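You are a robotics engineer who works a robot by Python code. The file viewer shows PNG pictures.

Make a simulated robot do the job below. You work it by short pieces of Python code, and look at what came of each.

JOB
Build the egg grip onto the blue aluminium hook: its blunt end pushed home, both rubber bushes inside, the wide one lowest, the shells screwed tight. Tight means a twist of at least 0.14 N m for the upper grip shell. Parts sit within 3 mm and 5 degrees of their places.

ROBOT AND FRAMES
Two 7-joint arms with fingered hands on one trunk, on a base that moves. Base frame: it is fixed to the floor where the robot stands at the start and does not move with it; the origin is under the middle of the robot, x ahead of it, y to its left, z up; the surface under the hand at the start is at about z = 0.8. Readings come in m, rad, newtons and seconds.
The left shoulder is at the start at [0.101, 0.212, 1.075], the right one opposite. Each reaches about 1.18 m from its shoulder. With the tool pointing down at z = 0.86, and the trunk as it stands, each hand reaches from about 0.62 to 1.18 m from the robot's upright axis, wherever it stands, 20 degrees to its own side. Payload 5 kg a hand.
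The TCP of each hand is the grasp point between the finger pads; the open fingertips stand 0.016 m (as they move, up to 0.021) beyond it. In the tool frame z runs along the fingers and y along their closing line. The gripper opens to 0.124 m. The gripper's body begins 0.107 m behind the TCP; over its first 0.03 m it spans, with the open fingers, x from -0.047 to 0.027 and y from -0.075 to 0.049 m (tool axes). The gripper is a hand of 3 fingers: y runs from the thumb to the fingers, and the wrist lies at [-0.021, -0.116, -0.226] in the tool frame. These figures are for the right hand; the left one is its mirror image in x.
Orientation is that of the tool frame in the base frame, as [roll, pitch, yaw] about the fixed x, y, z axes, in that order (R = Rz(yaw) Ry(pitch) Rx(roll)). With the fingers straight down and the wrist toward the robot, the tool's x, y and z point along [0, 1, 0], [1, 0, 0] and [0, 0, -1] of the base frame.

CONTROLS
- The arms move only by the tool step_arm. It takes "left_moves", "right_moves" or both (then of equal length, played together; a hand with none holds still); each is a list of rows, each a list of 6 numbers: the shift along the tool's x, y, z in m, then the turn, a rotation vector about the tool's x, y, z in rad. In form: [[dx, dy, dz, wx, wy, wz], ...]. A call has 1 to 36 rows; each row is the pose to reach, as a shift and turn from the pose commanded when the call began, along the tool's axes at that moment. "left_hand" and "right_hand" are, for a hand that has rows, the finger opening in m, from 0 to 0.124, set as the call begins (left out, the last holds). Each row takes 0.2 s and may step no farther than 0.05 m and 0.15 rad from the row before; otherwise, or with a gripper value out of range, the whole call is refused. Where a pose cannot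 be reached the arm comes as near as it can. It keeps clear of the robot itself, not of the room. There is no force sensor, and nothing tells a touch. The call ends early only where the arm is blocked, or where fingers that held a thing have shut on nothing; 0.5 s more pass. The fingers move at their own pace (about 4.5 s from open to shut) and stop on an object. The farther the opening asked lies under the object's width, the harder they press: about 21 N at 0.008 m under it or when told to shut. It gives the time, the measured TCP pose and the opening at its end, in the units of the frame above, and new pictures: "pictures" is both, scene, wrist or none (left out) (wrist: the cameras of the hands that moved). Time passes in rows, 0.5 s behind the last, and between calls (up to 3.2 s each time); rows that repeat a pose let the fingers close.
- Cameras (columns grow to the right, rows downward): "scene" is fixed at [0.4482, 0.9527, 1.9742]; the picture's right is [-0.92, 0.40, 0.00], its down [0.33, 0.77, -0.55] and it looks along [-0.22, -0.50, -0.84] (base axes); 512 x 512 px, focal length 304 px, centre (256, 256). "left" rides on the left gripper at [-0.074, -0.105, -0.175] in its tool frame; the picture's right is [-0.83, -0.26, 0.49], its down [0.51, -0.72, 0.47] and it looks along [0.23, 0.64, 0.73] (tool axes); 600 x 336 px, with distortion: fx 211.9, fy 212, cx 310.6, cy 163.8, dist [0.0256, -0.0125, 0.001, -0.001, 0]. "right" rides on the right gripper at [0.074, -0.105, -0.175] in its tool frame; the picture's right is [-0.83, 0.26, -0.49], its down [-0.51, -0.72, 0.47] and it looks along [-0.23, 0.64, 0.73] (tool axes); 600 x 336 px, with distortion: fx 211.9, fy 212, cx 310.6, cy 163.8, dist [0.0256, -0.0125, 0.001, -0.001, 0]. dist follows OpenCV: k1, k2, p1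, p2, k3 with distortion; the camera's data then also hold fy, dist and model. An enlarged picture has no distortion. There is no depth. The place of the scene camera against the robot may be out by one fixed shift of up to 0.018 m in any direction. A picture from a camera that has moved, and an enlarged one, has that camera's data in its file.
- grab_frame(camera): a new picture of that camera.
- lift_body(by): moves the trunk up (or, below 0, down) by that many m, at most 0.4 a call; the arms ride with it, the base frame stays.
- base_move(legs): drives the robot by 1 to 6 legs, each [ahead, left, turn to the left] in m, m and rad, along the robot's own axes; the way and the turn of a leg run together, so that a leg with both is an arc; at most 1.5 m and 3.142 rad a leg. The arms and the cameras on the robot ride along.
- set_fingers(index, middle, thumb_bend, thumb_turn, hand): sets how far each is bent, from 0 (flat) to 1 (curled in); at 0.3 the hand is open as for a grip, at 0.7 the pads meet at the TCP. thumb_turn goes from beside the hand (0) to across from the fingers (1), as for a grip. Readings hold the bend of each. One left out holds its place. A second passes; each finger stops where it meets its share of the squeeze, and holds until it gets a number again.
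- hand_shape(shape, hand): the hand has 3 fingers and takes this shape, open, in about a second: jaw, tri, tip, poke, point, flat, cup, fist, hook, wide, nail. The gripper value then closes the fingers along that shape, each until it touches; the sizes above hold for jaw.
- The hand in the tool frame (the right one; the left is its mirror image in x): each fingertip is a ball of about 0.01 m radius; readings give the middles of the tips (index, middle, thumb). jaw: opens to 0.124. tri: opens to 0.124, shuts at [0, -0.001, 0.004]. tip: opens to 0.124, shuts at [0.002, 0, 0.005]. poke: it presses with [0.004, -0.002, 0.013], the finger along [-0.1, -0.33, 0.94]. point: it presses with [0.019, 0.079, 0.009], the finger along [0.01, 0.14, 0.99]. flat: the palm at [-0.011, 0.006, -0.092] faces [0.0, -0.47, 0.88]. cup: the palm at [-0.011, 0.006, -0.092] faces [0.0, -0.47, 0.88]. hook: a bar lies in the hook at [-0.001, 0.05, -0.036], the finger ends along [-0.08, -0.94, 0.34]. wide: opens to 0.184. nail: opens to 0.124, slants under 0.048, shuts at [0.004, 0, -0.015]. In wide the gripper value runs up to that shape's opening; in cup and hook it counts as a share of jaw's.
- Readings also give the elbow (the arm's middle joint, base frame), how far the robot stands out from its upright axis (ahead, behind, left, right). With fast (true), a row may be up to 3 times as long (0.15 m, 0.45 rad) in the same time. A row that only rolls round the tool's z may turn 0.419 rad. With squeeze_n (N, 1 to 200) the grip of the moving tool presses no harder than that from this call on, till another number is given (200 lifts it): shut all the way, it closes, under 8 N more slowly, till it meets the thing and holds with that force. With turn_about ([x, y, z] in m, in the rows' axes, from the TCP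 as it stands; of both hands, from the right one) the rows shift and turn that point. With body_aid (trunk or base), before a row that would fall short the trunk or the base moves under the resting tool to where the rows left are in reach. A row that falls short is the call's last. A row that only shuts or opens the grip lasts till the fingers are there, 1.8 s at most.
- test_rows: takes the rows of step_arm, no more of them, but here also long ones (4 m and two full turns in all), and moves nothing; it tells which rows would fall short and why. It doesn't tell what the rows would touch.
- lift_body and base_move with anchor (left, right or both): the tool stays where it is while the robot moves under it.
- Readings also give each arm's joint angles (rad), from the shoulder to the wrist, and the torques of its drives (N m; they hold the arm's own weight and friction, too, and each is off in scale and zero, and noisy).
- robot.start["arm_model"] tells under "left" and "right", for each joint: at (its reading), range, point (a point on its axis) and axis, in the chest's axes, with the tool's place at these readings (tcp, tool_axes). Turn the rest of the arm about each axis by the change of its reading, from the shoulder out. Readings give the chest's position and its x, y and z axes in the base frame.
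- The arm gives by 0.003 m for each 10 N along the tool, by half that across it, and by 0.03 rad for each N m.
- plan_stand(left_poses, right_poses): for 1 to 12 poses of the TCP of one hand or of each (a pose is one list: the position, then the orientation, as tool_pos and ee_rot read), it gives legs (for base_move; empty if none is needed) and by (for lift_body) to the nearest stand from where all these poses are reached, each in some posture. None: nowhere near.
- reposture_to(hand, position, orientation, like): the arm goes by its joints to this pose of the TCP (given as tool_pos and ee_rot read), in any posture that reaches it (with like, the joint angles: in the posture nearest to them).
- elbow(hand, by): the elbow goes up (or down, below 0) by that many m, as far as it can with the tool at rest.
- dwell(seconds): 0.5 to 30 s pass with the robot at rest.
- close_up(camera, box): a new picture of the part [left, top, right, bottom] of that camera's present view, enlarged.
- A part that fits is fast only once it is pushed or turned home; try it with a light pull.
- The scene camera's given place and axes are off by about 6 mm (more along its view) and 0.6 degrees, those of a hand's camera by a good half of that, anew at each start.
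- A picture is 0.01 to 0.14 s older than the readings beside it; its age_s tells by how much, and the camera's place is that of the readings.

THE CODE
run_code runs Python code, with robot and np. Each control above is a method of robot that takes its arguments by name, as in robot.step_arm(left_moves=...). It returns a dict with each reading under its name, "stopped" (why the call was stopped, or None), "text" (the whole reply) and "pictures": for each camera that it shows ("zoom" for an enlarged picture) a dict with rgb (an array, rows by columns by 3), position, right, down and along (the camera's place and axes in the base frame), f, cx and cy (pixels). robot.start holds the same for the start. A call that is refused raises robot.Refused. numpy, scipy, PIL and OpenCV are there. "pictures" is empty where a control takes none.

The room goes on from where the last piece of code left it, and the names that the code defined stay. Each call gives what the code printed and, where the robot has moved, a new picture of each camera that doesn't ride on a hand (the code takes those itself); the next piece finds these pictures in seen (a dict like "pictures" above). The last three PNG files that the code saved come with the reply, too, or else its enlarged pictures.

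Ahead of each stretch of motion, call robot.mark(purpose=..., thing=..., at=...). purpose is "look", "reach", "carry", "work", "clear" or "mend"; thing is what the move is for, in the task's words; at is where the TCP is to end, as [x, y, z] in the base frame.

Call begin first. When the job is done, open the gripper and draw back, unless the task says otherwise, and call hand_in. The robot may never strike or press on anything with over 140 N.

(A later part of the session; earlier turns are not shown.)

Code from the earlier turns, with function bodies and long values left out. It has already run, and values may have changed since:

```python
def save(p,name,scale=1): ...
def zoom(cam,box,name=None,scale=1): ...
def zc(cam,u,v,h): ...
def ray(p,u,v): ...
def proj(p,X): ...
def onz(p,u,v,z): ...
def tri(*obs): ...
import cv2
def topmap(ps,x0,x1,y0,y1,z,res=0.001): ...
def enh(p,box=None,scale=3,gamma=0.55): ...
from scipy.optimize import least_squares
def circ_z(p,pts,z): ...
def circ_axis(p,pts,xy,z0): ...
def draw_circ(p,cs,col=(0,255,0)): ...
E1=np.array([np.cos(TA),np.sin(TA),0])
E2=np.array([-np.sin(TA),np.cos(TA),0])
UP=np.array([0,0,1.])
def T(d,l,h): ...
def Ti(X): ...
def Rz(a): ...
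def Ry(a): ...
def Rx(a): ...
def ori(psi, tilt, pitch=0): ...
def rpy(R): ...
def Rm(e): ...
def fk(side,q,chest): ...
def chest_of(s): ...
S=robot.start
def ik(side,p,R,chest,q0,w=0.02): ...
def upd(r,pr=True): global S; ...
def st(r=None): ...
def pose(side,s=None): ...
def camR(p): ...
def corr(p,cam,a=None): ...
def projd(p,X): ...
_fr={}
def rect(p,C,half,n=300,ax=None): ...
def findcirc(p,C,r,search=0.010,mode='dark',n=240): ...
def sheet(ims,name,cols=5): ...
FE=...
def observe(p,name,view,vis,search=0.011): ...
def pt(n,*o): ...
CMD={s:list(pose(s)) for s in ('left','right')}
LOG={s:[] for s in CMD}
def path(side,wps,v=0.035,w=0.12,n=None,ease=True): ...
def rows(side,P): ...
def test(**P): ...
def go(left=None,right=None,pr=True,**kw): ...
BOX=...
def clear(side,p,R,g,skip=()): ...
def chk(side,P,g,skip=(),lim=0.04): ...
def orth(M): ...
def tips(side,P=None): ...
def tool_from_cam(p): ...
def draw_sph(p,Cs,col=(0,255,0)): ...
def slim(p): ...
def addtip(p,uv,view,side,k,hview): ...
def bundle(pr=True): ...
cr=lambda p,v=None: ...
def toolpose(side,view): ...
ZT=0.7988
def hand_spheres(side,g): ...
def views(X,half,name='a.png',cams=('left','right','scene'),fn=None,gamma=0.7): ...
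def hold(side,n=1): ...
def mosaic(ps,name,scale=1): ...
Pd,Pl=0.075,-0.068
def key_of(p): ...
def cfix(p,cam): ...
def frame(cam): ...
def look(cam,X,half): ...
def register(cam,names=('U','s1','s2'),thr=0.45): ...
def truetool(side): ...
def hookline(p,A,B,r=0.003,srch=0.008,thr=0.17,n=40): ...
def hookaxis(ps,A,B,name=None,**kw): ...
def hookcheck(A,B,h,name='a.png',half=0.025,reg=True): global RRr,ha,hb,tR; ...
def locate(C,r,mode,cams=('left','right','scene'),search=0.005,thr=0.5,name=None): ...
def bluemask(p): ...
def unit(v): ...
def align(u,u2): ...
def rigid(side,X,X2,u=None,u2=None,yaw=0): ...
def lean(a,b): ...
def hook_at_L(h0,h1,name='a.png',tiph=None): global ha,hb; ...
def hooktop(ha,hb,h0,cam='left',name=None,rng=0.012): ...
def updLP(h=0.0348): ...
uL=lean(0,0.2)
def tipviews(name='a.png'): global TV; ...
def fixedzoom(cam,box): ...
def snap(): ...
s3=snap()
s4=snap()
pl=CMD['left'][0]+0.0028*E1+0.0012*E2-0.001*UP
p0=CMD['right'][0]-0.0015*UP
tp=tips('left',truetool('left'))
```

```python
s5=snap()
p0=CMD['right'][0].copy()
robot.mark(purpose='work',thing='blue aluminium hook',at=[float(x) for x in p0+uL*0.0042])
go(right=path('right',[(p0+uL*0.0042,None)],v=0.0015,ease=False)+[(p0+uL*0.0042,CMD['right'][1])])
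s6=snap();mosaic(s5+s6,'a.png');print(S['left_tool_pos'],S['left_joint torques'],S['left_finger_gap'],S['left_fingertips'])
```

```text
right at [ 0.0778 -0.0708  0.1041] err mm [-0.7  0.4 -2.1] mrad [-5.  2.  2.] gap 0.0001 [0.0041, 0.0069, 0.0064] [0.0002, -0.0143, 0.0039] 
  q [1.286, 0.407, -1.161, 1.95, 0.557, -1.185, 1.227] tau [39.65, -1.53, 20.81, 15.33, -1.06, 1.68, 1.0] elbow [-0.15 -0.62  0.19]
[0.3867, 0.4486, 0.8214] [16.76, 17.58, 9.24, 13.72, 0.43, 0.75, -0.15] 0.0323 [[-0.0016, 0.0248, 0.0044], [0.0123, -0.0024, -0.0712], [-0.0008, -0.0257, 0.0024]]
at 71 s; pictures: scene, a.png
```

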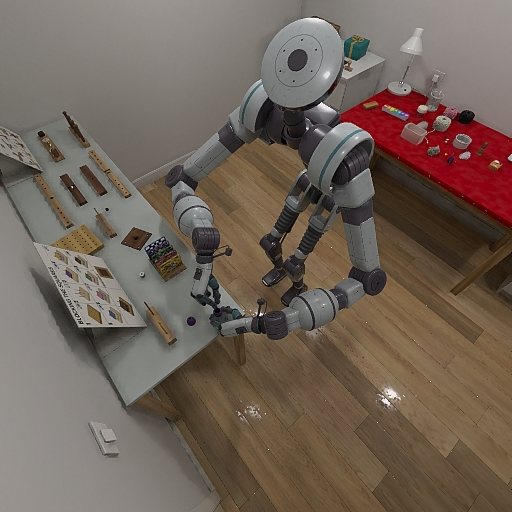

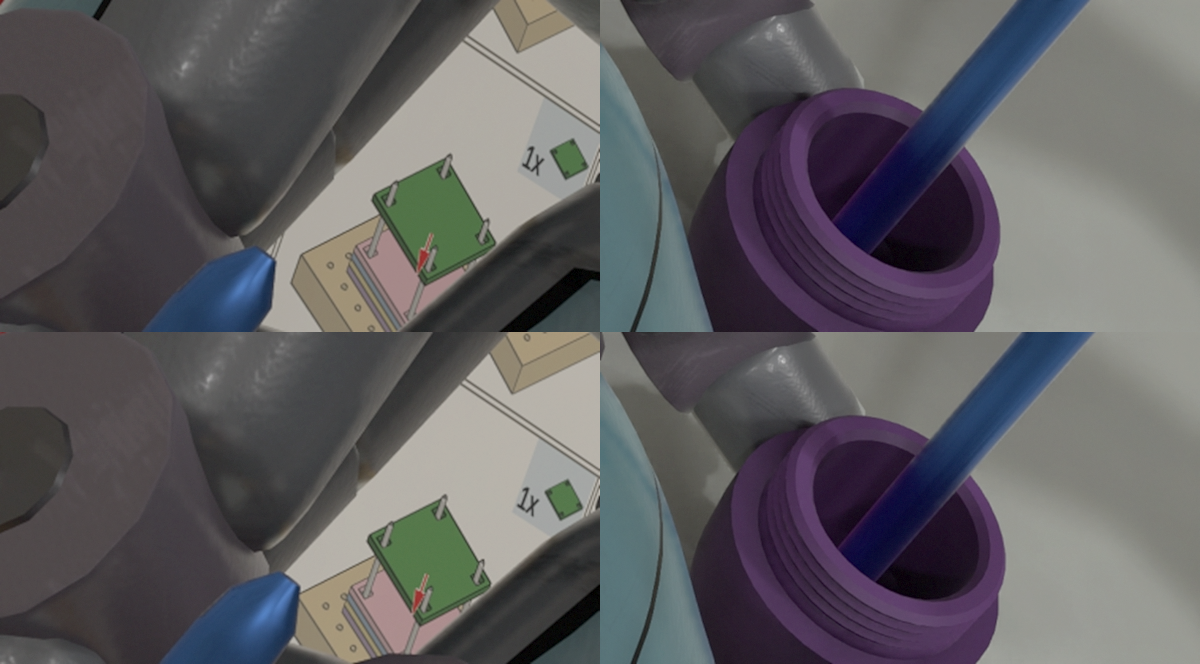

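```python
BOX['blue']=(.072,.079,-.072,-.065,0,.158)
p0=CMD['right'][0]-UP*0.0028;R_=CMD['right'][1];lat=unit(np.cross(R_[:,1],-UP))
print(Ti(p0+lat*0.1)-Ti(p0))
robot.mark(purpose='clear',thing='blue aluminium hook',at=[float(x) for x in p0-lat*0.04])
go(left=path('left',[(CMD['left'][0]-UP*0.0008,None)],n=1),right=[(p0,R_)],pr=False)
go(right=hold('right'),right_hand=0.02,pr=False)
Wt=Ti(FE['W'][0]);RW=ori(35,32);pinW=np.array([0.0011,0.0002,0.0042])
gW=T(Wt[0],Wt[1],0.016)-RW@pinW
PR=path('right',[(p0-lat*0.05+UP*0.01,None),(T(.17,-.25,.15),ori(25,28)),(T(.226,-.385,.13),RW),(gW+UP*0.045,RW)],v=0.03)
chk('right',PR+[(gW,RW)],0.034);print(len(PR));test(right=PR+[(gW,RW)])
q=np.array(S['right_joint angles'])
for p_,R_ in PR[::3]+[(gW,RW)]:
    q,e,mg=ik('right',p_,R_,chest_of(S),q,w=0.002);J=Ti(fk('right',q,chest_of(S))[2]);print(q.round(2),J[3].round(2),J[5].round(2))
s7=snap();mosaic(s7,'a.png')
```

```text
[-0.0258  0.0966  0.    ]
clearance {'squares': (20, 14), 'table': (5, 17), 'blue': (15, 0)}
17
every row is in reach
right fingertips at the last pose, as now bent (base frame): [[0.645, 0.162, 0.814], [0.666, 0.115, 0.859], [0.621, 0.129, 0.814]]
[ 1.29  0.44 -1.16  1.96  0.58 -1.16  1.22] [-0.15 -0.64  0.2 ] [-0.01 -0.23  0.3 ]
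[ 1.32  0.56 -1.12  1.97  0.73 -1.09  1.11] [-0.16 -0.69  0.22] [ 0.02 -0.29  0.31]
[ 1.37  0.66 -1.05  1.85  1.05 -1.    0.81] [-0.16 -0.73  0.25] [ 0.09 -0.38  0.34]
[ 1.36  0.71 -0.95  1.67  1.38 -1.    0.39] [-0.18 -0.75  0.26] [ 0.16 -0.47  0.33]
[ 1.33  0.72 -0.87  1.46  1.61 -1.09  0.02] [-0.18 -0.76  0.26] [ 0.21 -0.56  0.31]
[ 1.27  0.73 -0.84  1.39  1.65 -1.08 -0.11] [-0.2  -0.76  0.24] [ 0.21 -0.6   0.26]
[ 1.21  0.7  -0.84  1.31  1.66 -1.05 -0.21] [-0.21 -0.75  0.22] [ 0.21 -0.61  0.2 ]
at 74 s; pictures: scene, a.png
```

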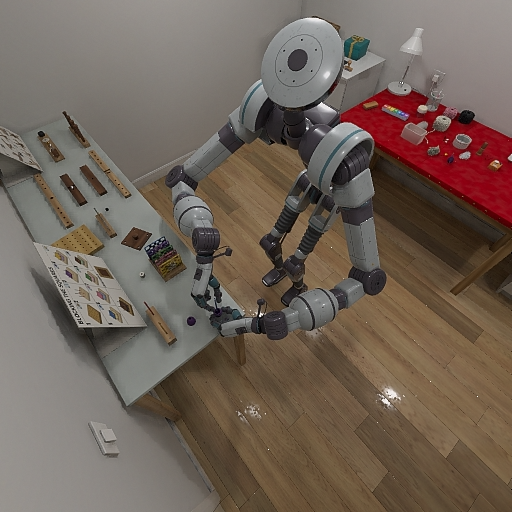

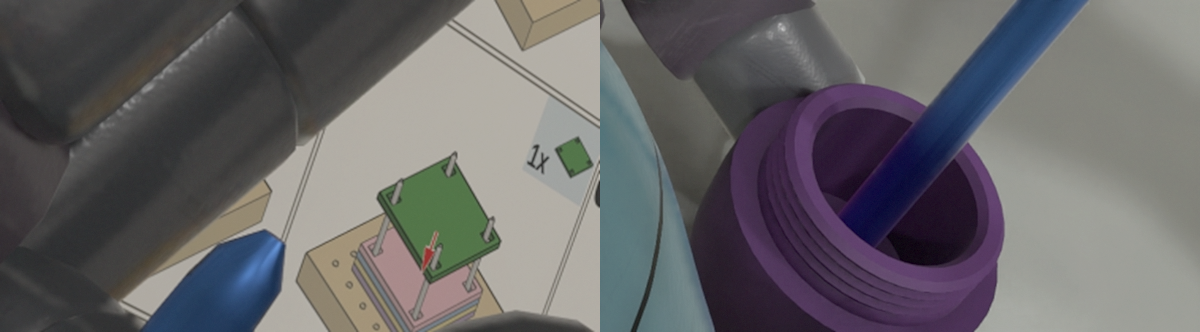

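```python
robot.mark(purpose='reach',thing='wide rubber bush',at=[float(x) for x in gW])
go(right=PR,right_hand=0.034)
register('right',('W','s1','s2','U'))
tR,RRr=truetool('right');print('true-cmd',tR-CMD['right'][0])
save(frame('right'),'a.png',1.5);mosaic(snap(),'b.png');print(S['left_finger_gap'])
```

```text
right at [ 0.2274 -0.4267  0.0641] err mm [-0.5  0.2  0.1] mrad [ 3.  1. -6.] gap 0.0323 [0.0009, 0.0275, 0.0049] [0.0004, -0.0276, 0.0042] 
  q [1.297, 0.757, -0.923, 1.374, 1.712, -1.021, -0.14] tau [41.55, 15.08, 19.14, 12.4, 0.94, 0.85, 0.75] elbow [-0.2  -0.77  0.25]
right reg ['s1', 's2', 'U'] [ 0.0015 -0.0002 -0.0001  0.0003  0.0001  0.0004] 1.5
true-cmd [-0.0002 -0.001  -0.0002]
0.0323
at 78 s; pictures: scene, a.png, b.png
```

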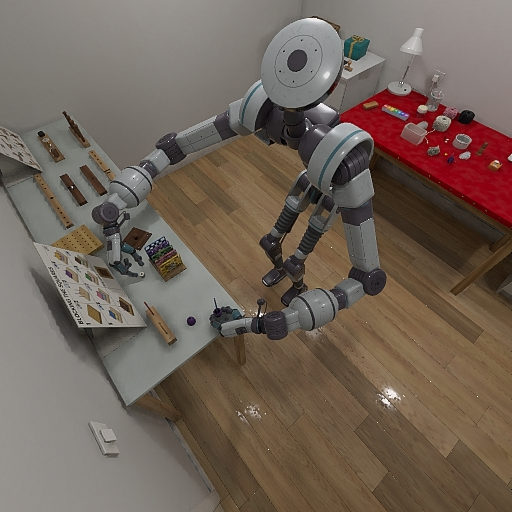

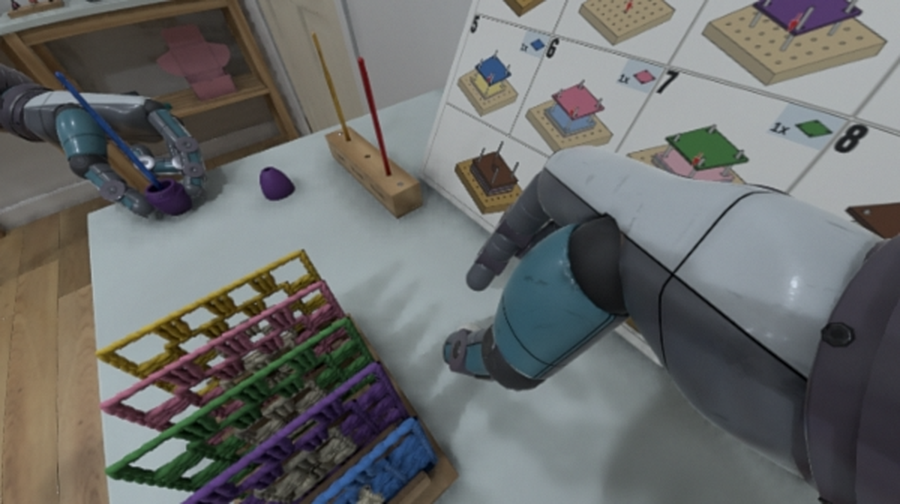

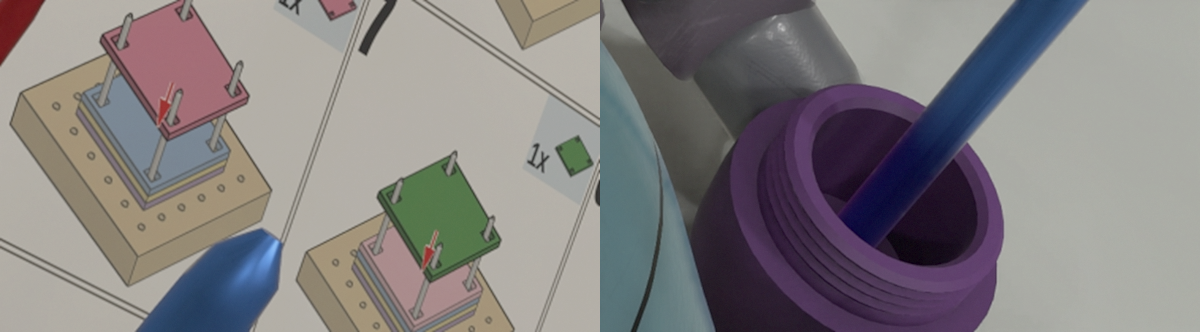

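```python
CMD['right'][0]+=np.array([-0.0004,-0.0004,-0.0002])
go(right=path('right',[(gW,RW)],v=0.012),right_hand=0.03)
register('right',('W','s1','s2','U'))
tR,RRr=truetool('right');print('true-cmd',tR-CMD['right'][0]);tp=tips('right',(tR,RRr));print(Ti(tp))
print('W in tool',RRr.T@(T(Wt[0],Wt[1],0.016)-tR))
W2=views(T(Wt[0],Wt[1],0.016),0.035,'a.png',fn=lambda p_:draw_circ(draw_sph(p_,[(tp[0],0.0088),(tp[2],0.0108)]),[(*FE['W'][0],0.0033)]))
```

```text
right at [ 0.2268 -0.4265  0.0192] err mm [-1.1  0.3  0.2] mrad [5. 1. 3.] gap 0.0312 [0.0016, 0.0253, 0.0053] [0.0007, -0.0265, 0.0041] 
  q [1.265, 0.728, -0.935, 1.311, 1.724, -0.993, -0.216] tau [43.16, 15.17, 20.67, 11.82, 1.01, 0.51, 0.83] elbow [-0.2  -0.76  0.24]
right reg ['W', 's2', 'U'] [ 0.001   0.0005 -0.001  -0.     -0.0005 -0.0001] 1.8
true-cmd [-0.0002 -0.0001  0.0004]
[[ 0.2459 -0.4091  0.0158]
 [ 0.2473 -0.464   0.0602]
 [ 0.2043 -0.4401  0.0162]]
W in tool [0.0008 0.0004 0.0045]
at 79 s; pictures: scene, a.png
```

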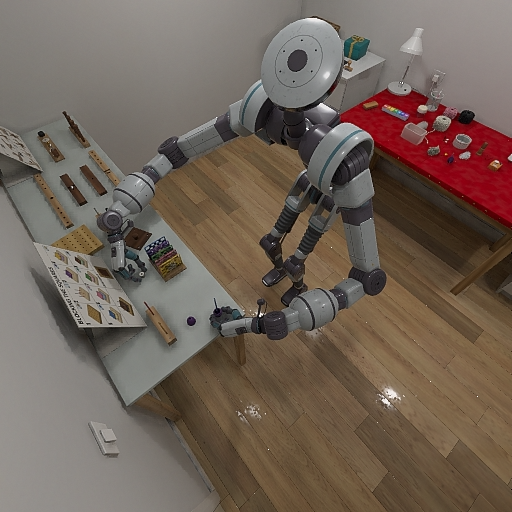

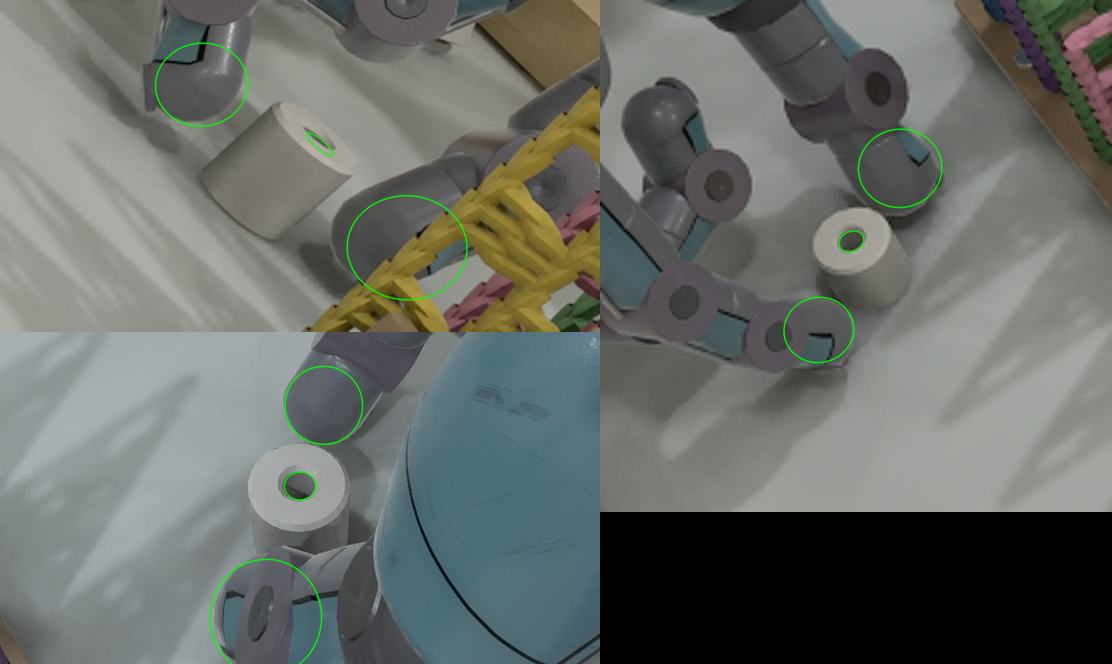

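```python
go(right=hold('right',3),right_hand=0.0,squeeze_n=6)
uu,vv,_=projd(frame('right'),FE['W'][0]);BXR=[round(uu-27),round(vv-13),round(uu+27),round(vv+17)]
w0=enh(fixedzoom('right',BXR),None,1,0.8)
robot.mark(purpose='carry',thing='wide rubber bush',at=[float(x) for x in T(Pd,Pl,0.05)])
go(right=path('right',[(gW+UP*0.03,RW)],v=0.01))
w1=enh(fixedzoom('right',BXR),None,1,0.8)
updLP();register('left',('LP',))
Xh=T(.076,-.068,.155)
HV={c_:enh(look(c_,Xh,0.012),[176,176,336,336] if c_=='scene' else None,3.2 if c_=='scene' else 1,0.6) for c_ in ('left','right','scene')}
mosaic(list(HV.values()),'b.png');mosaic([w0,w1],'a.png')
```

```text
right at [ 0.2272 -0.4266  0.0189] err mm [-0.7  0.3 -0.1] mrad [3. 1. 2.] gap 0.0128 [0.0017, 0.018, 0.0067] [-0.0005, -0.0174, 0.004] 
  q [1.265, 0.726, -0.935, 1.309, 1.724, -0.993, -0.218] tau [41.92, 15.15, 20.13, 12.23, 0.89, 0.63, 0.81] elbow [-0.2  -0.76  0.24]
right at [ 0.2287 -0.4254  0.0484] err mm [ 0.4  1.9 -0.6] mrad [3. 1. 2.] gap 0.0127 [0.0017, 0.018, 0.0067] [-0.0005, -0.0174, 0.004] 
  q [1.286, 0.745, -0.925, 1.351, 1.716, -1.018, -0.171] tau [43.76, 17.48, 20.53, 12.18, 1.17, 0.46, 0.82] elbow [-0.2  -0.77  0.25]
LP [ 0.0765 -0.0676  0.0348] moved mm [1.31 0.63 0.  ] 0.68
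left reg ['LP'] [ 0.0004  0.0009 -0.0002 -0.0001  0.0001 -0.    ] 0.4
at 82 s; pictures: scene, b.png, a.png
```

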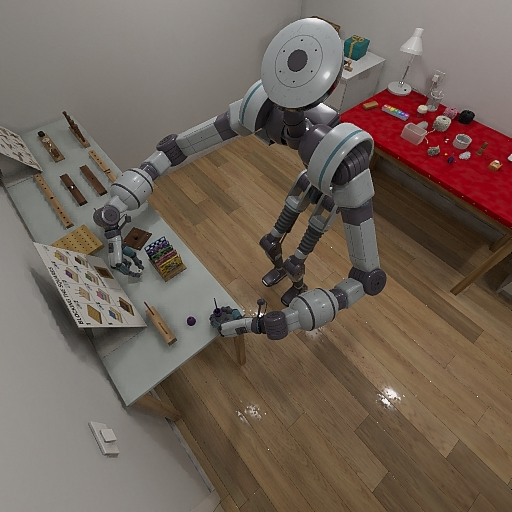

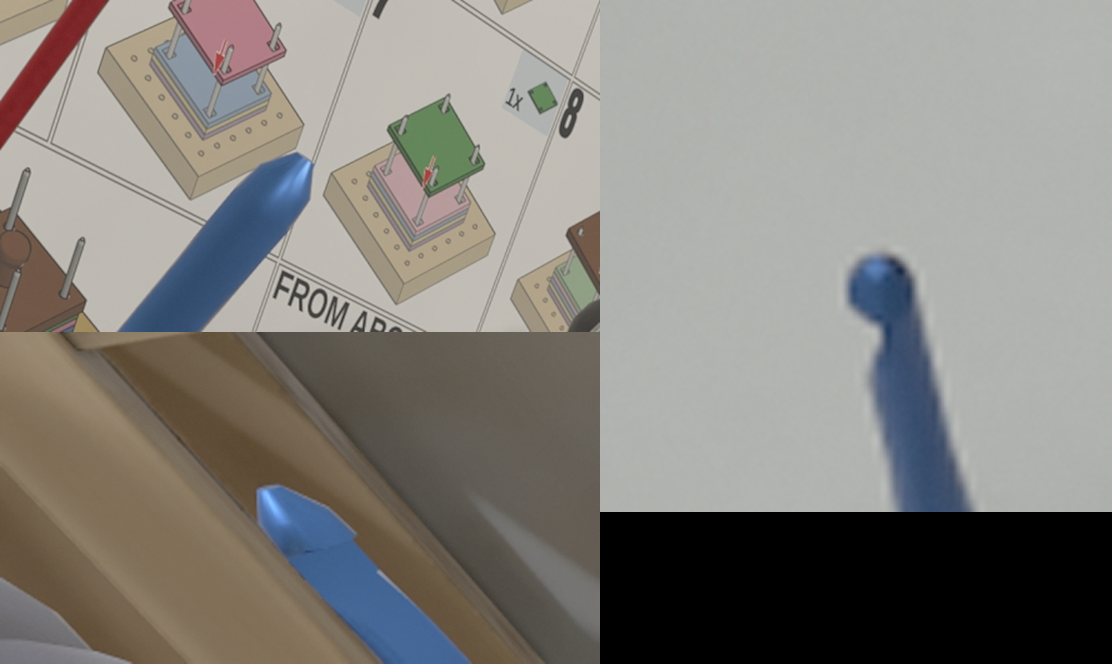

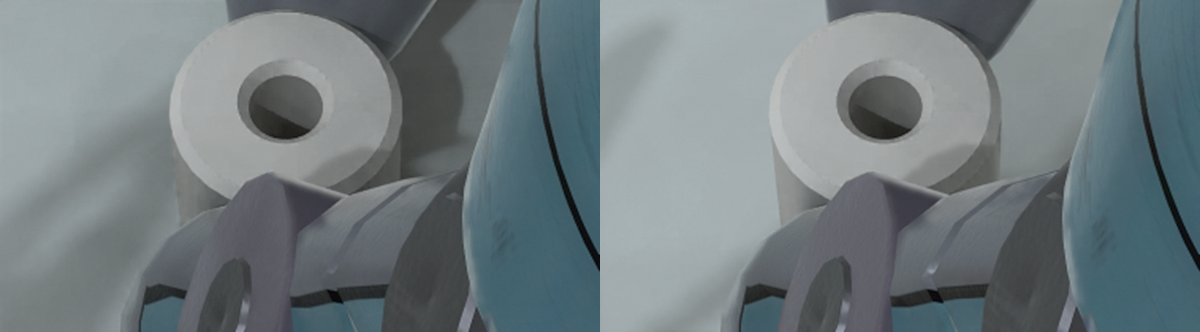

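```python
top=pt('top',(HV['left'],306,158),(HV['right'],266,488-332),(HV['scene'],278,263))
RT=ori(15,32)
tgt=top+UP*(0.016+0.008)-RT@pinW
PR=path('right',[(gW+UP*0.10+E2*0.01,RW),(T(.19,-.33,.19),ori(30,32)),(tgt+UP*0.02+E1*0.02-E2*0.04,RT),(tgt,RT)],v=0.025);chk('right',PR,0.015);print(len(PR))
go(right=PR)
updLP();register('left',('LP',));register('right',('LP','U','s1'))
def hv(X,half=0.02,name='a.png',fn=None,gamma=0.7,cams=('left','right','scene')):
    global HV
    HV={}
    for c_ in cams:
        p=look(c_,X,half)
        if p is None: continue
        if c_=='scene':
            uv=proj(p,X);hh=min(256,half*1.1*p['f']/((X-p['position'])@p['along']));p=enh(p,[uv[0]-hh,uv[1]-hh,uv[0]+hh,uv[1]+hh],256/hh,gamma)
        else: p=enh(p,None,1,gamma)
        HV[c_]=p
    mosaic([fn(p) if fn else p for p in HV.values()],name)
hv(top+UP*0.012,0.024)
```

```text
top [ 0.0751 -0.0677  0.156 ] 0.0007
clearance {'squares': (27, 1), 'blue': (15, 21)}
22
right at [ 0.0745 -0.0704  0.182 ] err mm [-1.3  0.  -1. ] mrad [ 0. -5.  4.] gap 0.0128 [0.0017, 0.018, 0.0067] [0.001, -0.0177, 0.004] 
  q [1.4, 0.445, -1.141, 1.997, 0.735, -1.164, 1.306] tau [38.72, 2.33, 19.84, 11.67, -0.85, 1.21, 0.94] elbow [-0.12 -0.64  0.23]
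LP [ 0.0763 -0.0675  0.0348] moved mm [-0.26  0.02  0.  ] 0.69
left reg ['LP'] [ 0.0005  0.001  -0.0002 -0.0001  0.0001 -0.    ] 0.4
right reg ['LP'] [-0.0005 -0.0011  0.0005  0.0003 -0.0001  0.    ] 0.7
at 87 s; pictures: scene, a.png
```

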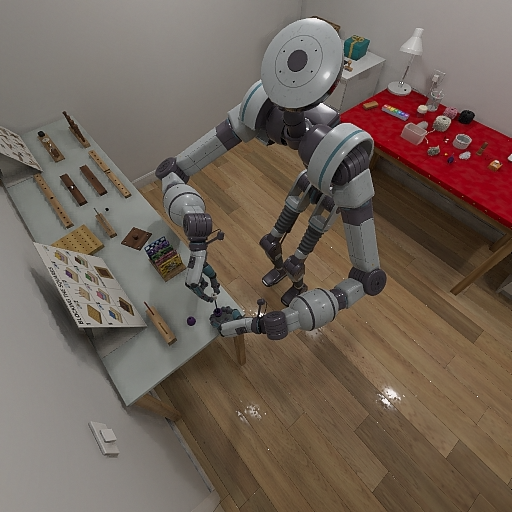

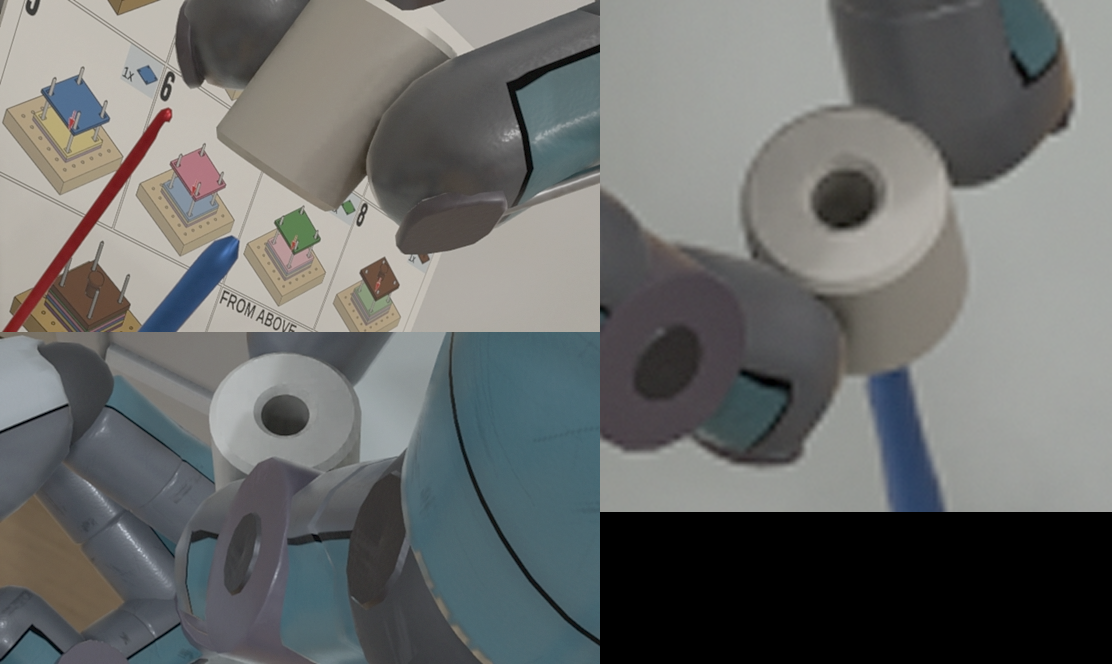

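```python
from scipy.spatial import ConvexHull
_t=np.linspace(0,2*np.pi,72,endpoint=False)
def ring(C,u,z,r):
    a=unit(np.cross(u,E2));b=np.cross(u,a);return C+u*z+r*(np.cos(_t)[:,None]*a+np.sin(_t)[:,None]*b)
def hull(p,C,u,prof):
    uv=proj(p,np.vstack([ring(C,u,z,r) for z,r in prof]));return uv,ConvexHull(uv)
def fit_rev(proff,obs,C0,ex0=(),exs=(),lean0=(0,0),ls=10):
    def un(x): return C0+x[:3],lean(x[3]*1000,x[4]*1000),np.array(ex0)+x[5:]
    def f(x):
        C,u,ex=un(x);prof=proff(*ex);res=[]
        for p,kind,pts in obs:
            pts=np.array(pts,float).reshape(-1,2);sc=p['f']/((C-p['position'])@p['along'])
            if kind=='sil':
                uv,H=hull(p,C,u,prof);res+=list((pts@H.equations[:,:2].T+H.equations[:,2]).max(1)/sc/0.0002)
            else:
                z=kind(*ex) if callable(kind) else kind
                res+=list((proj(p,C+u*z)-pts[0])/sc/0.0001)
        return np.r_[res,(x[3:5]*1000-lean0)/ls,x[5:]/np.array(exs) if len(ex0) else []]
    s=least_squares(f,np.r_[0,0,0,np.array(lean0)/1000,np.zeros(len(ex0))],x_scale=0.001,diff_step=None,loss='soft_l1');C,u,ex=un(s.x)
    sd=np.sqrt(np.diag(np.linalg.pinv(s.jac.T@s.jac)))
    print('base',Ti(C),'lean',(s.x[3:5]*1000).round(2),'extra',ex,'sd',(sd*1000).round(2),'rms',np.sqrt(np.mean(s.fun**2)).round(2))
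    return C,u,ex
def draw_rev(p,C,u,prof,rings=()):
    q=dict(p);im=np.ascontiguousarray(p['rgb']).copy();uv,H=hull(p,C,u,prof)
    cv2.polylines(im,[np.round((uv[H.vertices]-0.5)*16).astype(np.int32)],True,(0,255,0),1,cv2.LINE_AA,4)
    for z,r in rings: cv2.polylines(im,[np.round((proj(p,ring(C,u,z,r))-0.5)*16).astype(np.int32)],True,(255,255,0),1,cv2.LINE_AA,4)
    q['rgb']=im;return q
bush=lambda r,H:[(0,r-0.0008),(0.0008,r),(H-0.0008,r),(H,r-0.0008)]
def oL(pts): return np.array(pts,float)
def oR(pts): return np.array(pts,float)-[0,332]
def oS(pts): return np.array(pts,float)-[600,0]
hole=lambda r,H:H-0.001
Cw,uw,exw=fit_rev(bush,[(HV['left'],'sil',oL([(217,130),(250,83),(280,42),(305,8),(225,142),(275,178),(325,208),(340,204),(362,176),(455,52),(420,22)])),
 (HV['scene'],'sil',oS([(742,205),(755,160),(790,122),(850,104),(900,116),(935,150),(958,225),(968,275),(955,325),(915,362),(860,374),(755,250)])),(HV['scene'],hole,oS((845,198))),
 (HV['right'],'sil',oR([(209,415),(222,378),(250,359),(285,353),(320,359),(348,380),(361,415),(214,470),(359,455)])),(HV['right'],hole,oR((285,415)))],top+UP*0.007,(0.0105,0.022),(0.001,0.002))
A_,B_=FE['LP'][0]+UP*0.004,T(.0755,-.0677,.125)
ha,hb=hookaxis([look(c_,X,0.03) for c_ in ('left','right','scene') for X in (A_+UP*0.022,B_-UP*0.022)],A_,B_,None,r=0.0026)
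top,_=hooktop(ha,hb,0.156,rng=0.004)
mosaic([draw_sph(draw_rev(p_,Cw,uw,bush(*exw),[(exw[1]-0.001,0.0033),(0,0.0033)]),[(top,0.0007)],(255,0,0)) for p_ in HV.values()],'a.png')
```

```text
base [ 0.0762 -0.0652  0.1656] lean [-0.72  0.9 ] extra [0.0105 0.0224] sd [0.18 0.17 0.12 0.66 0.57 0.07 0.28] rms 1.76
left 29 0.0057; left 32 0.0058; right 23 0.0058; right 24 0.0058; scene 33 0.0053; scene 33 0.0053; axis [ 0.0762 -0.0676  0.0388] [ 0.0755 -0.0673  0.125 ] lean deg d,l [-0.42  0.21] rms mm 0.08
hook top [ 0.0753 -0.0672  0.1557]
at 87 s; pictures: a.png
```

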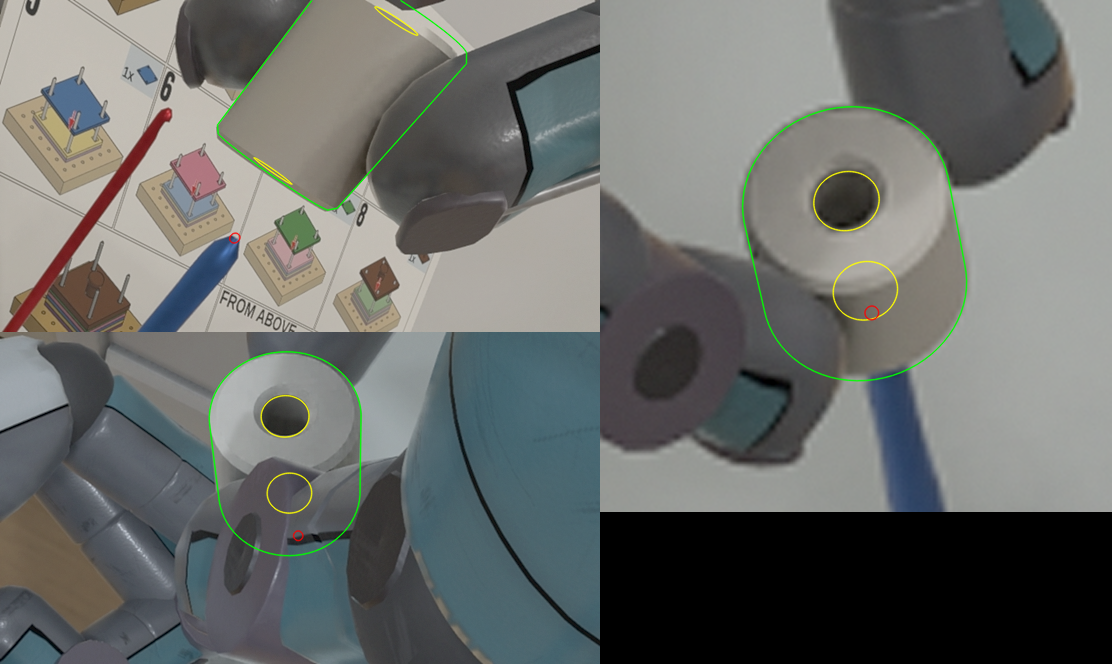

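```python
uh=unit(hb-ha)
C2=top+uh*0.002
w=rigid('right',Cw,C2,uw,uh)
go(right=path('right',[(w[0]+UP*0.003,w[1]),w],n=4))
updLP();register('left',('LP',));register('right',('LP',))
ha,hb=hookaxis([look(c_,X,0.03) for c_ in ('left','right','scene') for X in (A_+UP*0.022,B_-UP*0.022)],A_,B_,None,r=0.0026)
top,_=hooktop(ha,hb,0.155,rng=0.002)
Xw=locate(C2+uh*0.0212,0.0033,'dark',('right','scene'),search=0.003)
hv(top+UP*0.008,0.018,fn=lambda p_:draw_sph(draw_rev(p_,top+uh*0.002,uh,bush(0.0105,0.022),[(0.021,0.0033),(0,0.0033)]),[(top,0.0007)],(255,0,0)))
```

```text
right at [ 0.075  -0.0711  0.1762] err mm [-0.4  1.9  1.2] mrad [-4.  1.  3.] gap 0.0128 [0.0017, 0.018, 0.0067] [0.001, -0.0177, 0.004] 
  q [1.384, 0.452, -1.138, 1.993, 0.742, -1.147, 1.3] tau [38.84, 2.75, 19.34, 12.5, -0.81, 1.39, 0.74] elbow [-0.12 -0.64  0.23]
LP [ 0.0763 -0.0676  0.0348] moved mm [ 0.03 -0.06  0.  ] 0.68
left reg ['LP'] [ 0.0004  0.001  -0.0002 -0.0001  0.0001 -0.    ] 0.5
right reg ['LP'] [-0.0004 -0.0012  0.0005  0.0003 -0.0001  0.    ] 0.8
left 29 0.0057; left 32 0.0057; right 19 0.0058; right 20 0.0058; scene 33 0.0053; scene 33 0.0052; axis [ 0.0763 -0.0678  0.0388] [ 0.0756 -0.0676  0.125 ] lean deg d,l [-0.42  0.11] rms mm 0.11
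hook top [ 0.0754 -0.0675  0.1557] 
   right [ 0.076  -0.067   0.1789] 0.0033 1.1
   scene [ 0.0755 -0.068   0.1789] 0.0032 0.79
located [ 0.0756 -0.0674  0.1799] [0.0001 0.0001]
at 88 s; pictures: scene, a.png
```

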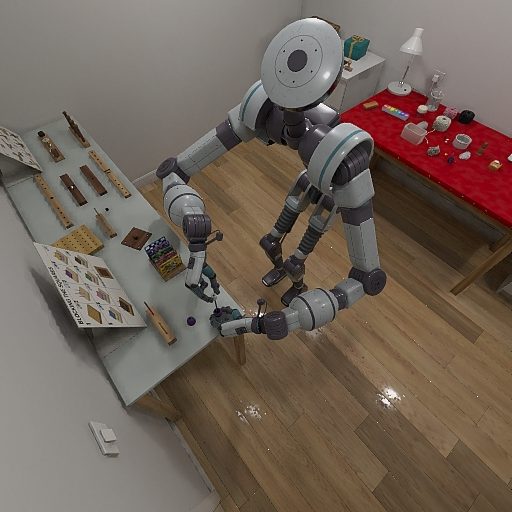

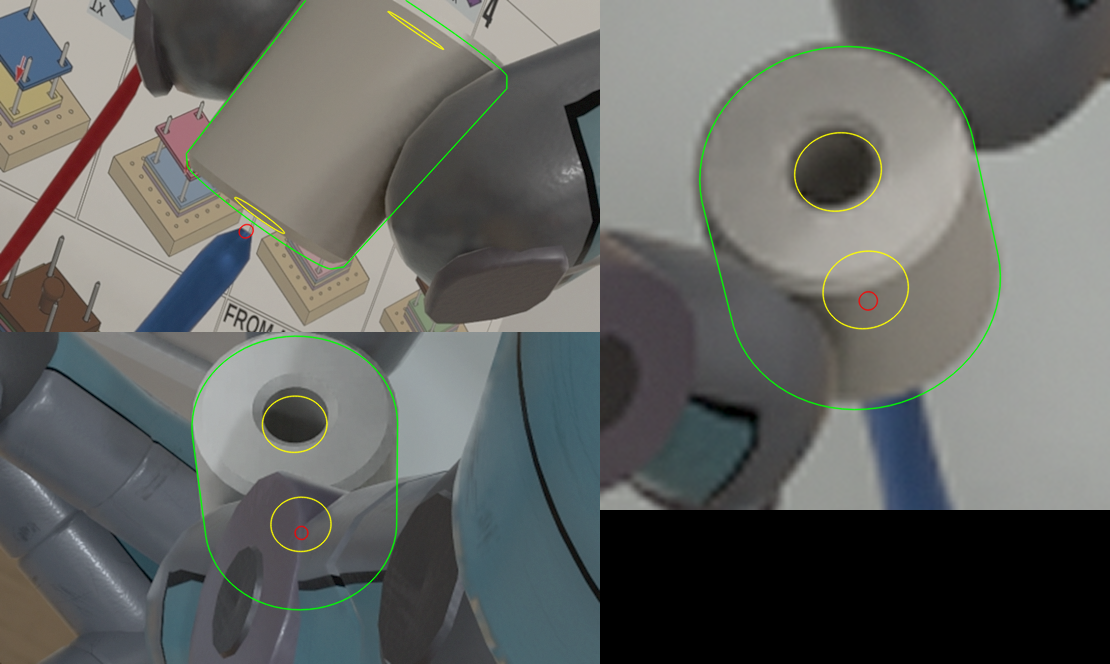

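```python
p0=CMD['right'][0].copy();pTop=p0.copy();Cw=top+uh*0.0027
go(right=path('right',[(p0-uh*0.011,None)],v=0.002,ease=False))
Cw=Cw-uh*0.011
updLP();register('left',('LP',));register('right',('LP',))
ha2,hb2=hookaxis([look(c_,X,0.03) for c_ in ('left','right','scene') for X in (A_+UP*0.022,B_-UP*0.022)],A_,B_,None,r=0.0026)
hv(Cw+UP*0.008,0.02,fn=lambda p_:draw_sph(draw_rev(p_,Cw,uh,bush(0.0105,0.022),[(0.021,0.0033)]),[(top,0.0007)],(255,0,0)))
```

```text
right at [ 0.0759 -0.072   0.1643] err mm [0.6 1.3 0.3] mrad [-4.  1.  3.] gap 0.0128 [0.0017, 0.018, 0.0067] [0.001, -0.0177, 0.004] 
  q [1.375, 0.457, -1.152, 1.984, 0.73, -1.124, 1.302] tau [38.32, 1.84, 20.57, 13.19, -0.9, 1.21, 0.71] elbow [-0.13 -0.65  0.23]
LP [ 0.0758 -0.0678  0.0348] moved mm [-0.54 -0.21  0.  ] 0.68
left reg ['LP'] [ 0.0006  0.0014 -0.0002 -0.0002  0.0001 -0.    ] 0.8
right reg ['LP'] [-0.0006 -0.0007  0.0003  0.0002 -0.0001  0.0001] 0.4
left 29 0.0057; left 32 0.0058; right 22 0.0057; right 18 0.0057; scene 34 0.0053; scene 34 0.0053; axis [ 0.076  -0.0678  0.0388] [ 0.0755 -0.0682  0.125 ] lean deg d,l [-0.28 -0.26] rms mm 0.18
at 89 s; pictures: scene, a.png
```

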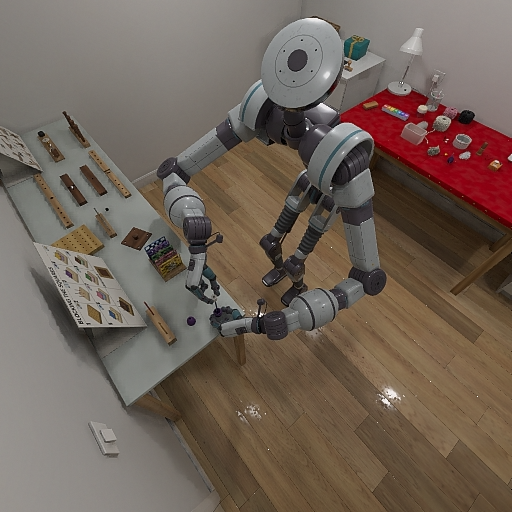

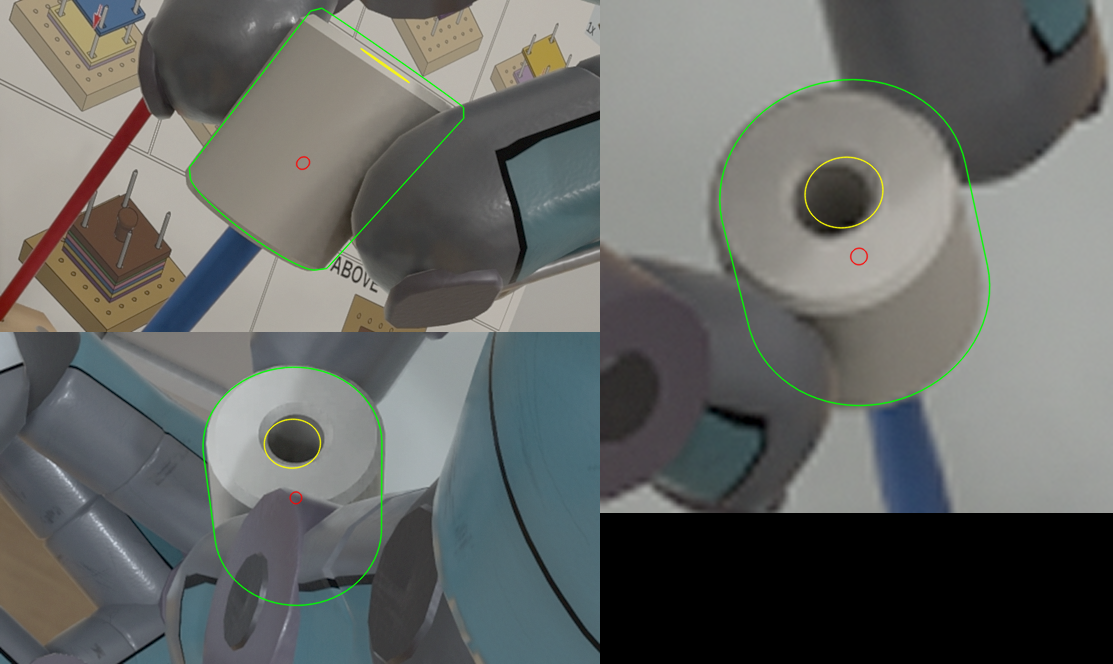

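```python
p0=CMD['right'][0].copy();dz=Ti(Cw)[2]-0.039;print(dz)
PR=path('right',[(p0-uh*0.03-0.0004*E1,None)],v=0.005,ease=False)
chk('right',PR+[(p0-uh*(dz+0.009),CMD['right'][1])],0.015)
go(right=PR)
if LOG['right'][-1][2]<0.002:
    go(right=path('right',[(p0-uh*dz-0.0004*E1,None)],v=0.011))
    Cw=Cw-uh*dz
else: Cw=Cw-uh*0.03
hv(Cw+UP*0.005,0.028,fn=lambda p_:draw_rev(p_,Cw,uh,bush(0.0105,0.022),[(0.021,0.0033)]));mosaic(snap(),'b.png')
```

```text
0.10840025528130262
clearance {'table': (32, 6), 'blue': (2, 5), 'hand': (5, 6)}
right at [ 0.0754 -0.0731  0.1335] err mm [ 0.6  0.2 -0.5] mrad [-4.  1.  3.] gap 0.0128 [0.0017, 0.018, 0.0067] [0.001, -0.0177, 0.004] 
  q [1.333, 0.459, -1.166, 1.963, 0.693, -1.086, 1.286] tau [38.21, 2.88, 19.94, 13.43, -0.68, 1.27, 0.76] elbow [-0.14 -0.65  0.21]
right at [ 0.0749 -0.073   0.0555] err mm [-0.6  0.3 -0.1] mrad [-3.  2.  3.] gap 0.0127 [0.0017, 0.018, 0.0067] [0.0001, -0.0167, 0.004] 
  q [1.251, 0.461, -1.213, 1.89, 0.611, -0.97, 1.265] tau [37.23, 3.27, 19.48, 15.83, -0.54, 1.15, 0.62] elbow [-0.16 -0.65  0.18]
at 93 s; pictures: scene, a.png, b.png
```

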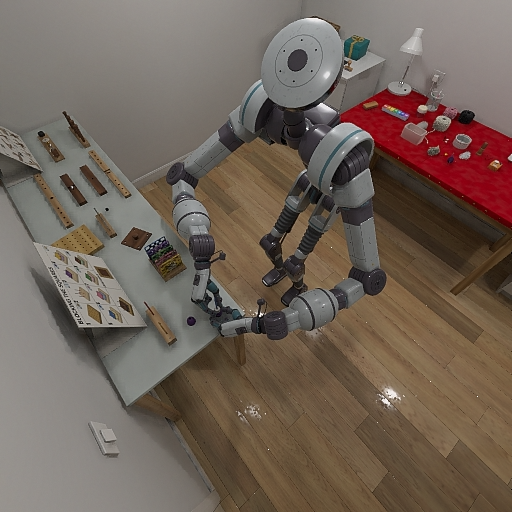

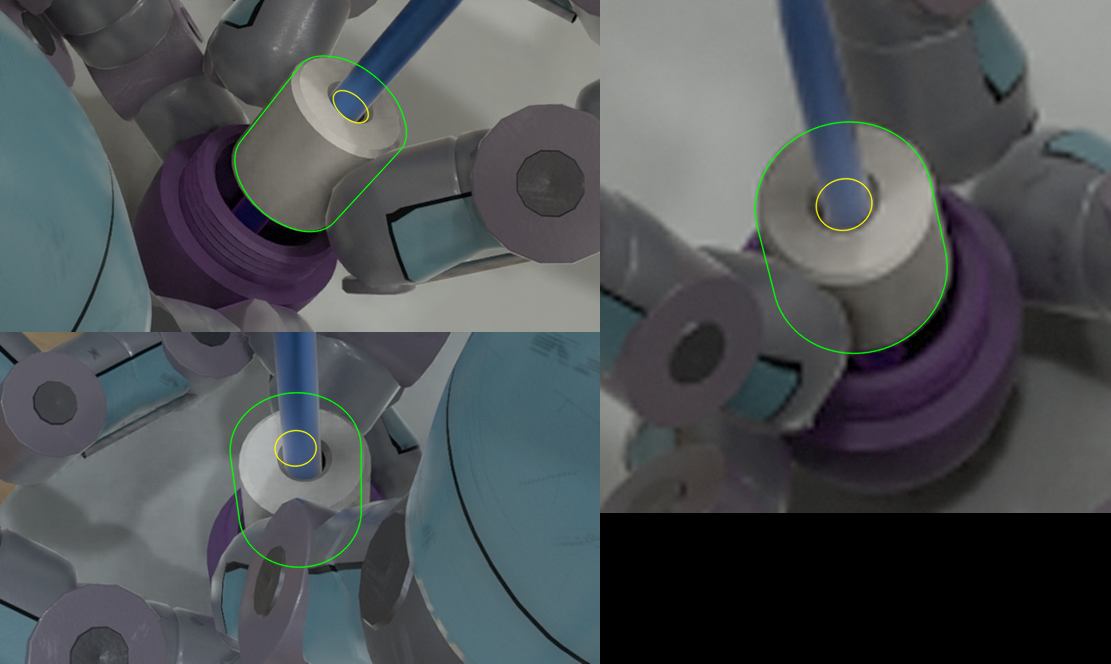

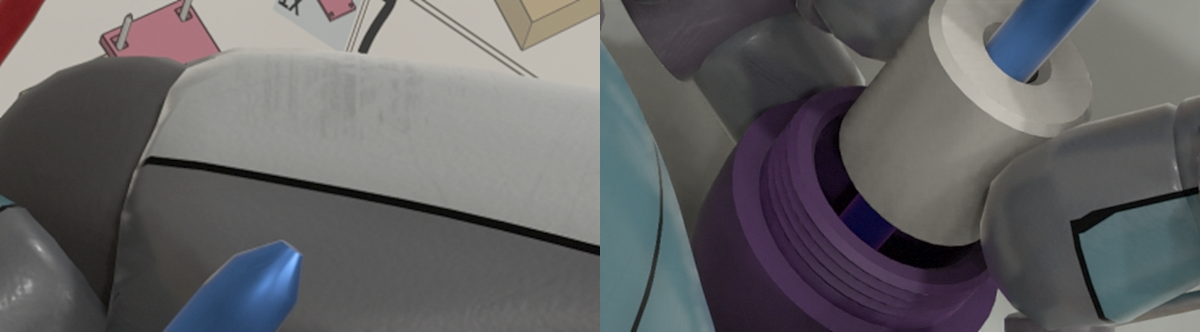

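```python
p0=CMD['right'][0].copy()
go(right=path('right',[(p0-uh*0.0075+0.0004*E2+0.0003*E1,None)],v=0.002,ease=False))
uu,vv,_=projd(frame('left'),FE['LP'][0]+UP*0.004);BXM=[round(uu-45),round(vv-25),round(uu+45),round(vv+25)]
def mid(): return enh(fixedzoom('left',BXM),None,1,0.7)
m0=mid();print(S['left_joint torques'])
if LOG['right'][-1][2]<0.0015:
    go(right=hold('right',2),right_hand=0.024)
m1=mid();mosaic([m0,m1],'a.png')
```

```text
right at [ 0.0769 -0.0729  0.0472] err mm [ 1.1  0.5 -0.9] mrad [-4.  1.  2.] gap 0.0127 [0.0017, 0.018, 0.0067] [0.0001, -0.0167, 0.004] 
  q [1.243, 0.459, -1.215, 1.878, 0.604, -0.96, 1.26] tau [37.57, 2.73, 18.42, 14.55, -0.83, 1.24, 0.68] elbow [-0.16 -0.64  0.18]
[17.52, 17.49, 9.33, 13.49, 0.5, 1.11, -0.13]
right at [ 0.0769 -0.073   0.0473] err mm [ 1.2  0.5 -0.8] mrad [-4.  1.  2.] gap 0.0203 [0.0015, 0.0224, 0.0058] [0.0002, -0.0233, 0.0038] 
  q [1.243, 0.459, -1.215, 1.878, 0.604, -0.96, 1.26] tau [38.02, 3.04, 18.88, 13.84, -0.68, 1.23, 0.77] elbow [-0.16 -0.64  0.18]
at 96 s; pictures: scene, a.png
```

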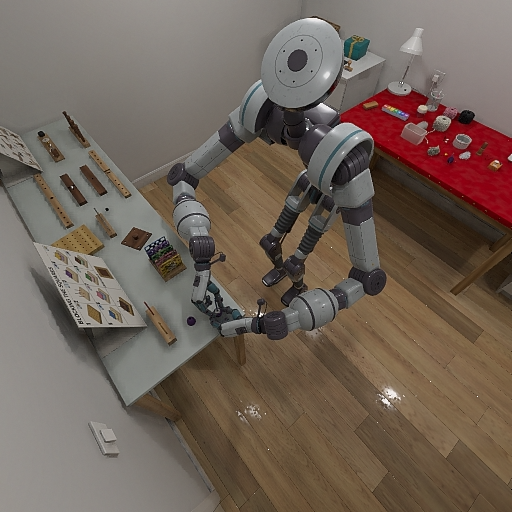

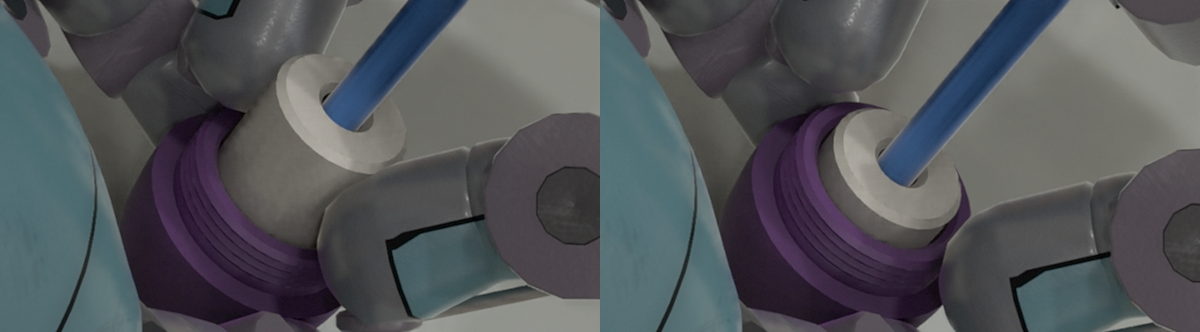

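```python
_fr.clear()
m2=enh(look('left',FE['LP'][0],0.019),[130,0,470,332],3,0.55);save(m2,'a.png')
```

```text
at 96 s; pictures: a.png
```

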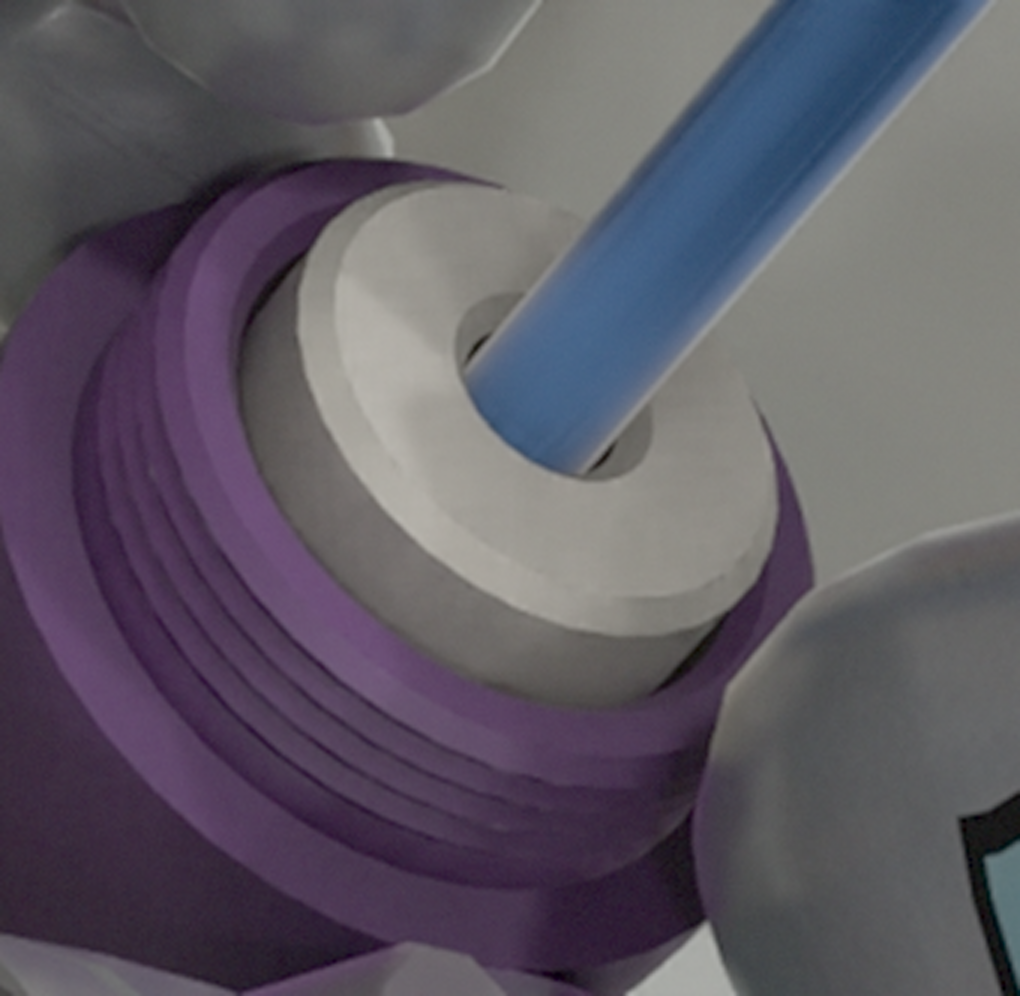

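```python
cs,e=circ_z(m2,[(82,242),(20,310),(0,500),(30,615),(110,755),(230,868),(380,940),(690,930)],ZT+0.0277);print('shoulder',Ti([*cs[:2],ZT]),cs[2],e)
for n,pts in dict(neckbot=[(72,440),(100,600),(200,750),(350,850),(500,888),(620,868)],necktop_out=[(186,340),(200,440),(270,570),(400,690),(520,742),(620,757)],necktop_in=[(227,340),(245,440),(320,570),(430,660),(560,708),(650,700)],
   Wcham=[(299,300),(315,400),(390,520),(500,600),(630,637),(720,615),(778,510)],Wtop=[(335,300),(360,405),(440,515),(540,580),(640,598),(720,578),(440,185),(540,198)]).items():
    x,e=circ_axis(m2,pts,cs[:2],0.83);print(n,round(x[0]-ZT,4),round(x[1],4),round(e,4))
```

```text
shoulder [ 0.0773 -0.0673  0.    ] 0.018035240670923127 0.000406078319551275
neckbot 0.0275 0.0144 0.0002
necktop_out 0.0351 0.0133 0.0001
necktop_in 0.0354 0.0116 0.0001
Wcham 0.0389 0.0106 0.0002
Wtop 0.0399 0.0096 0.0003
at 96 s; pictures: none, as the robot has not moved
```

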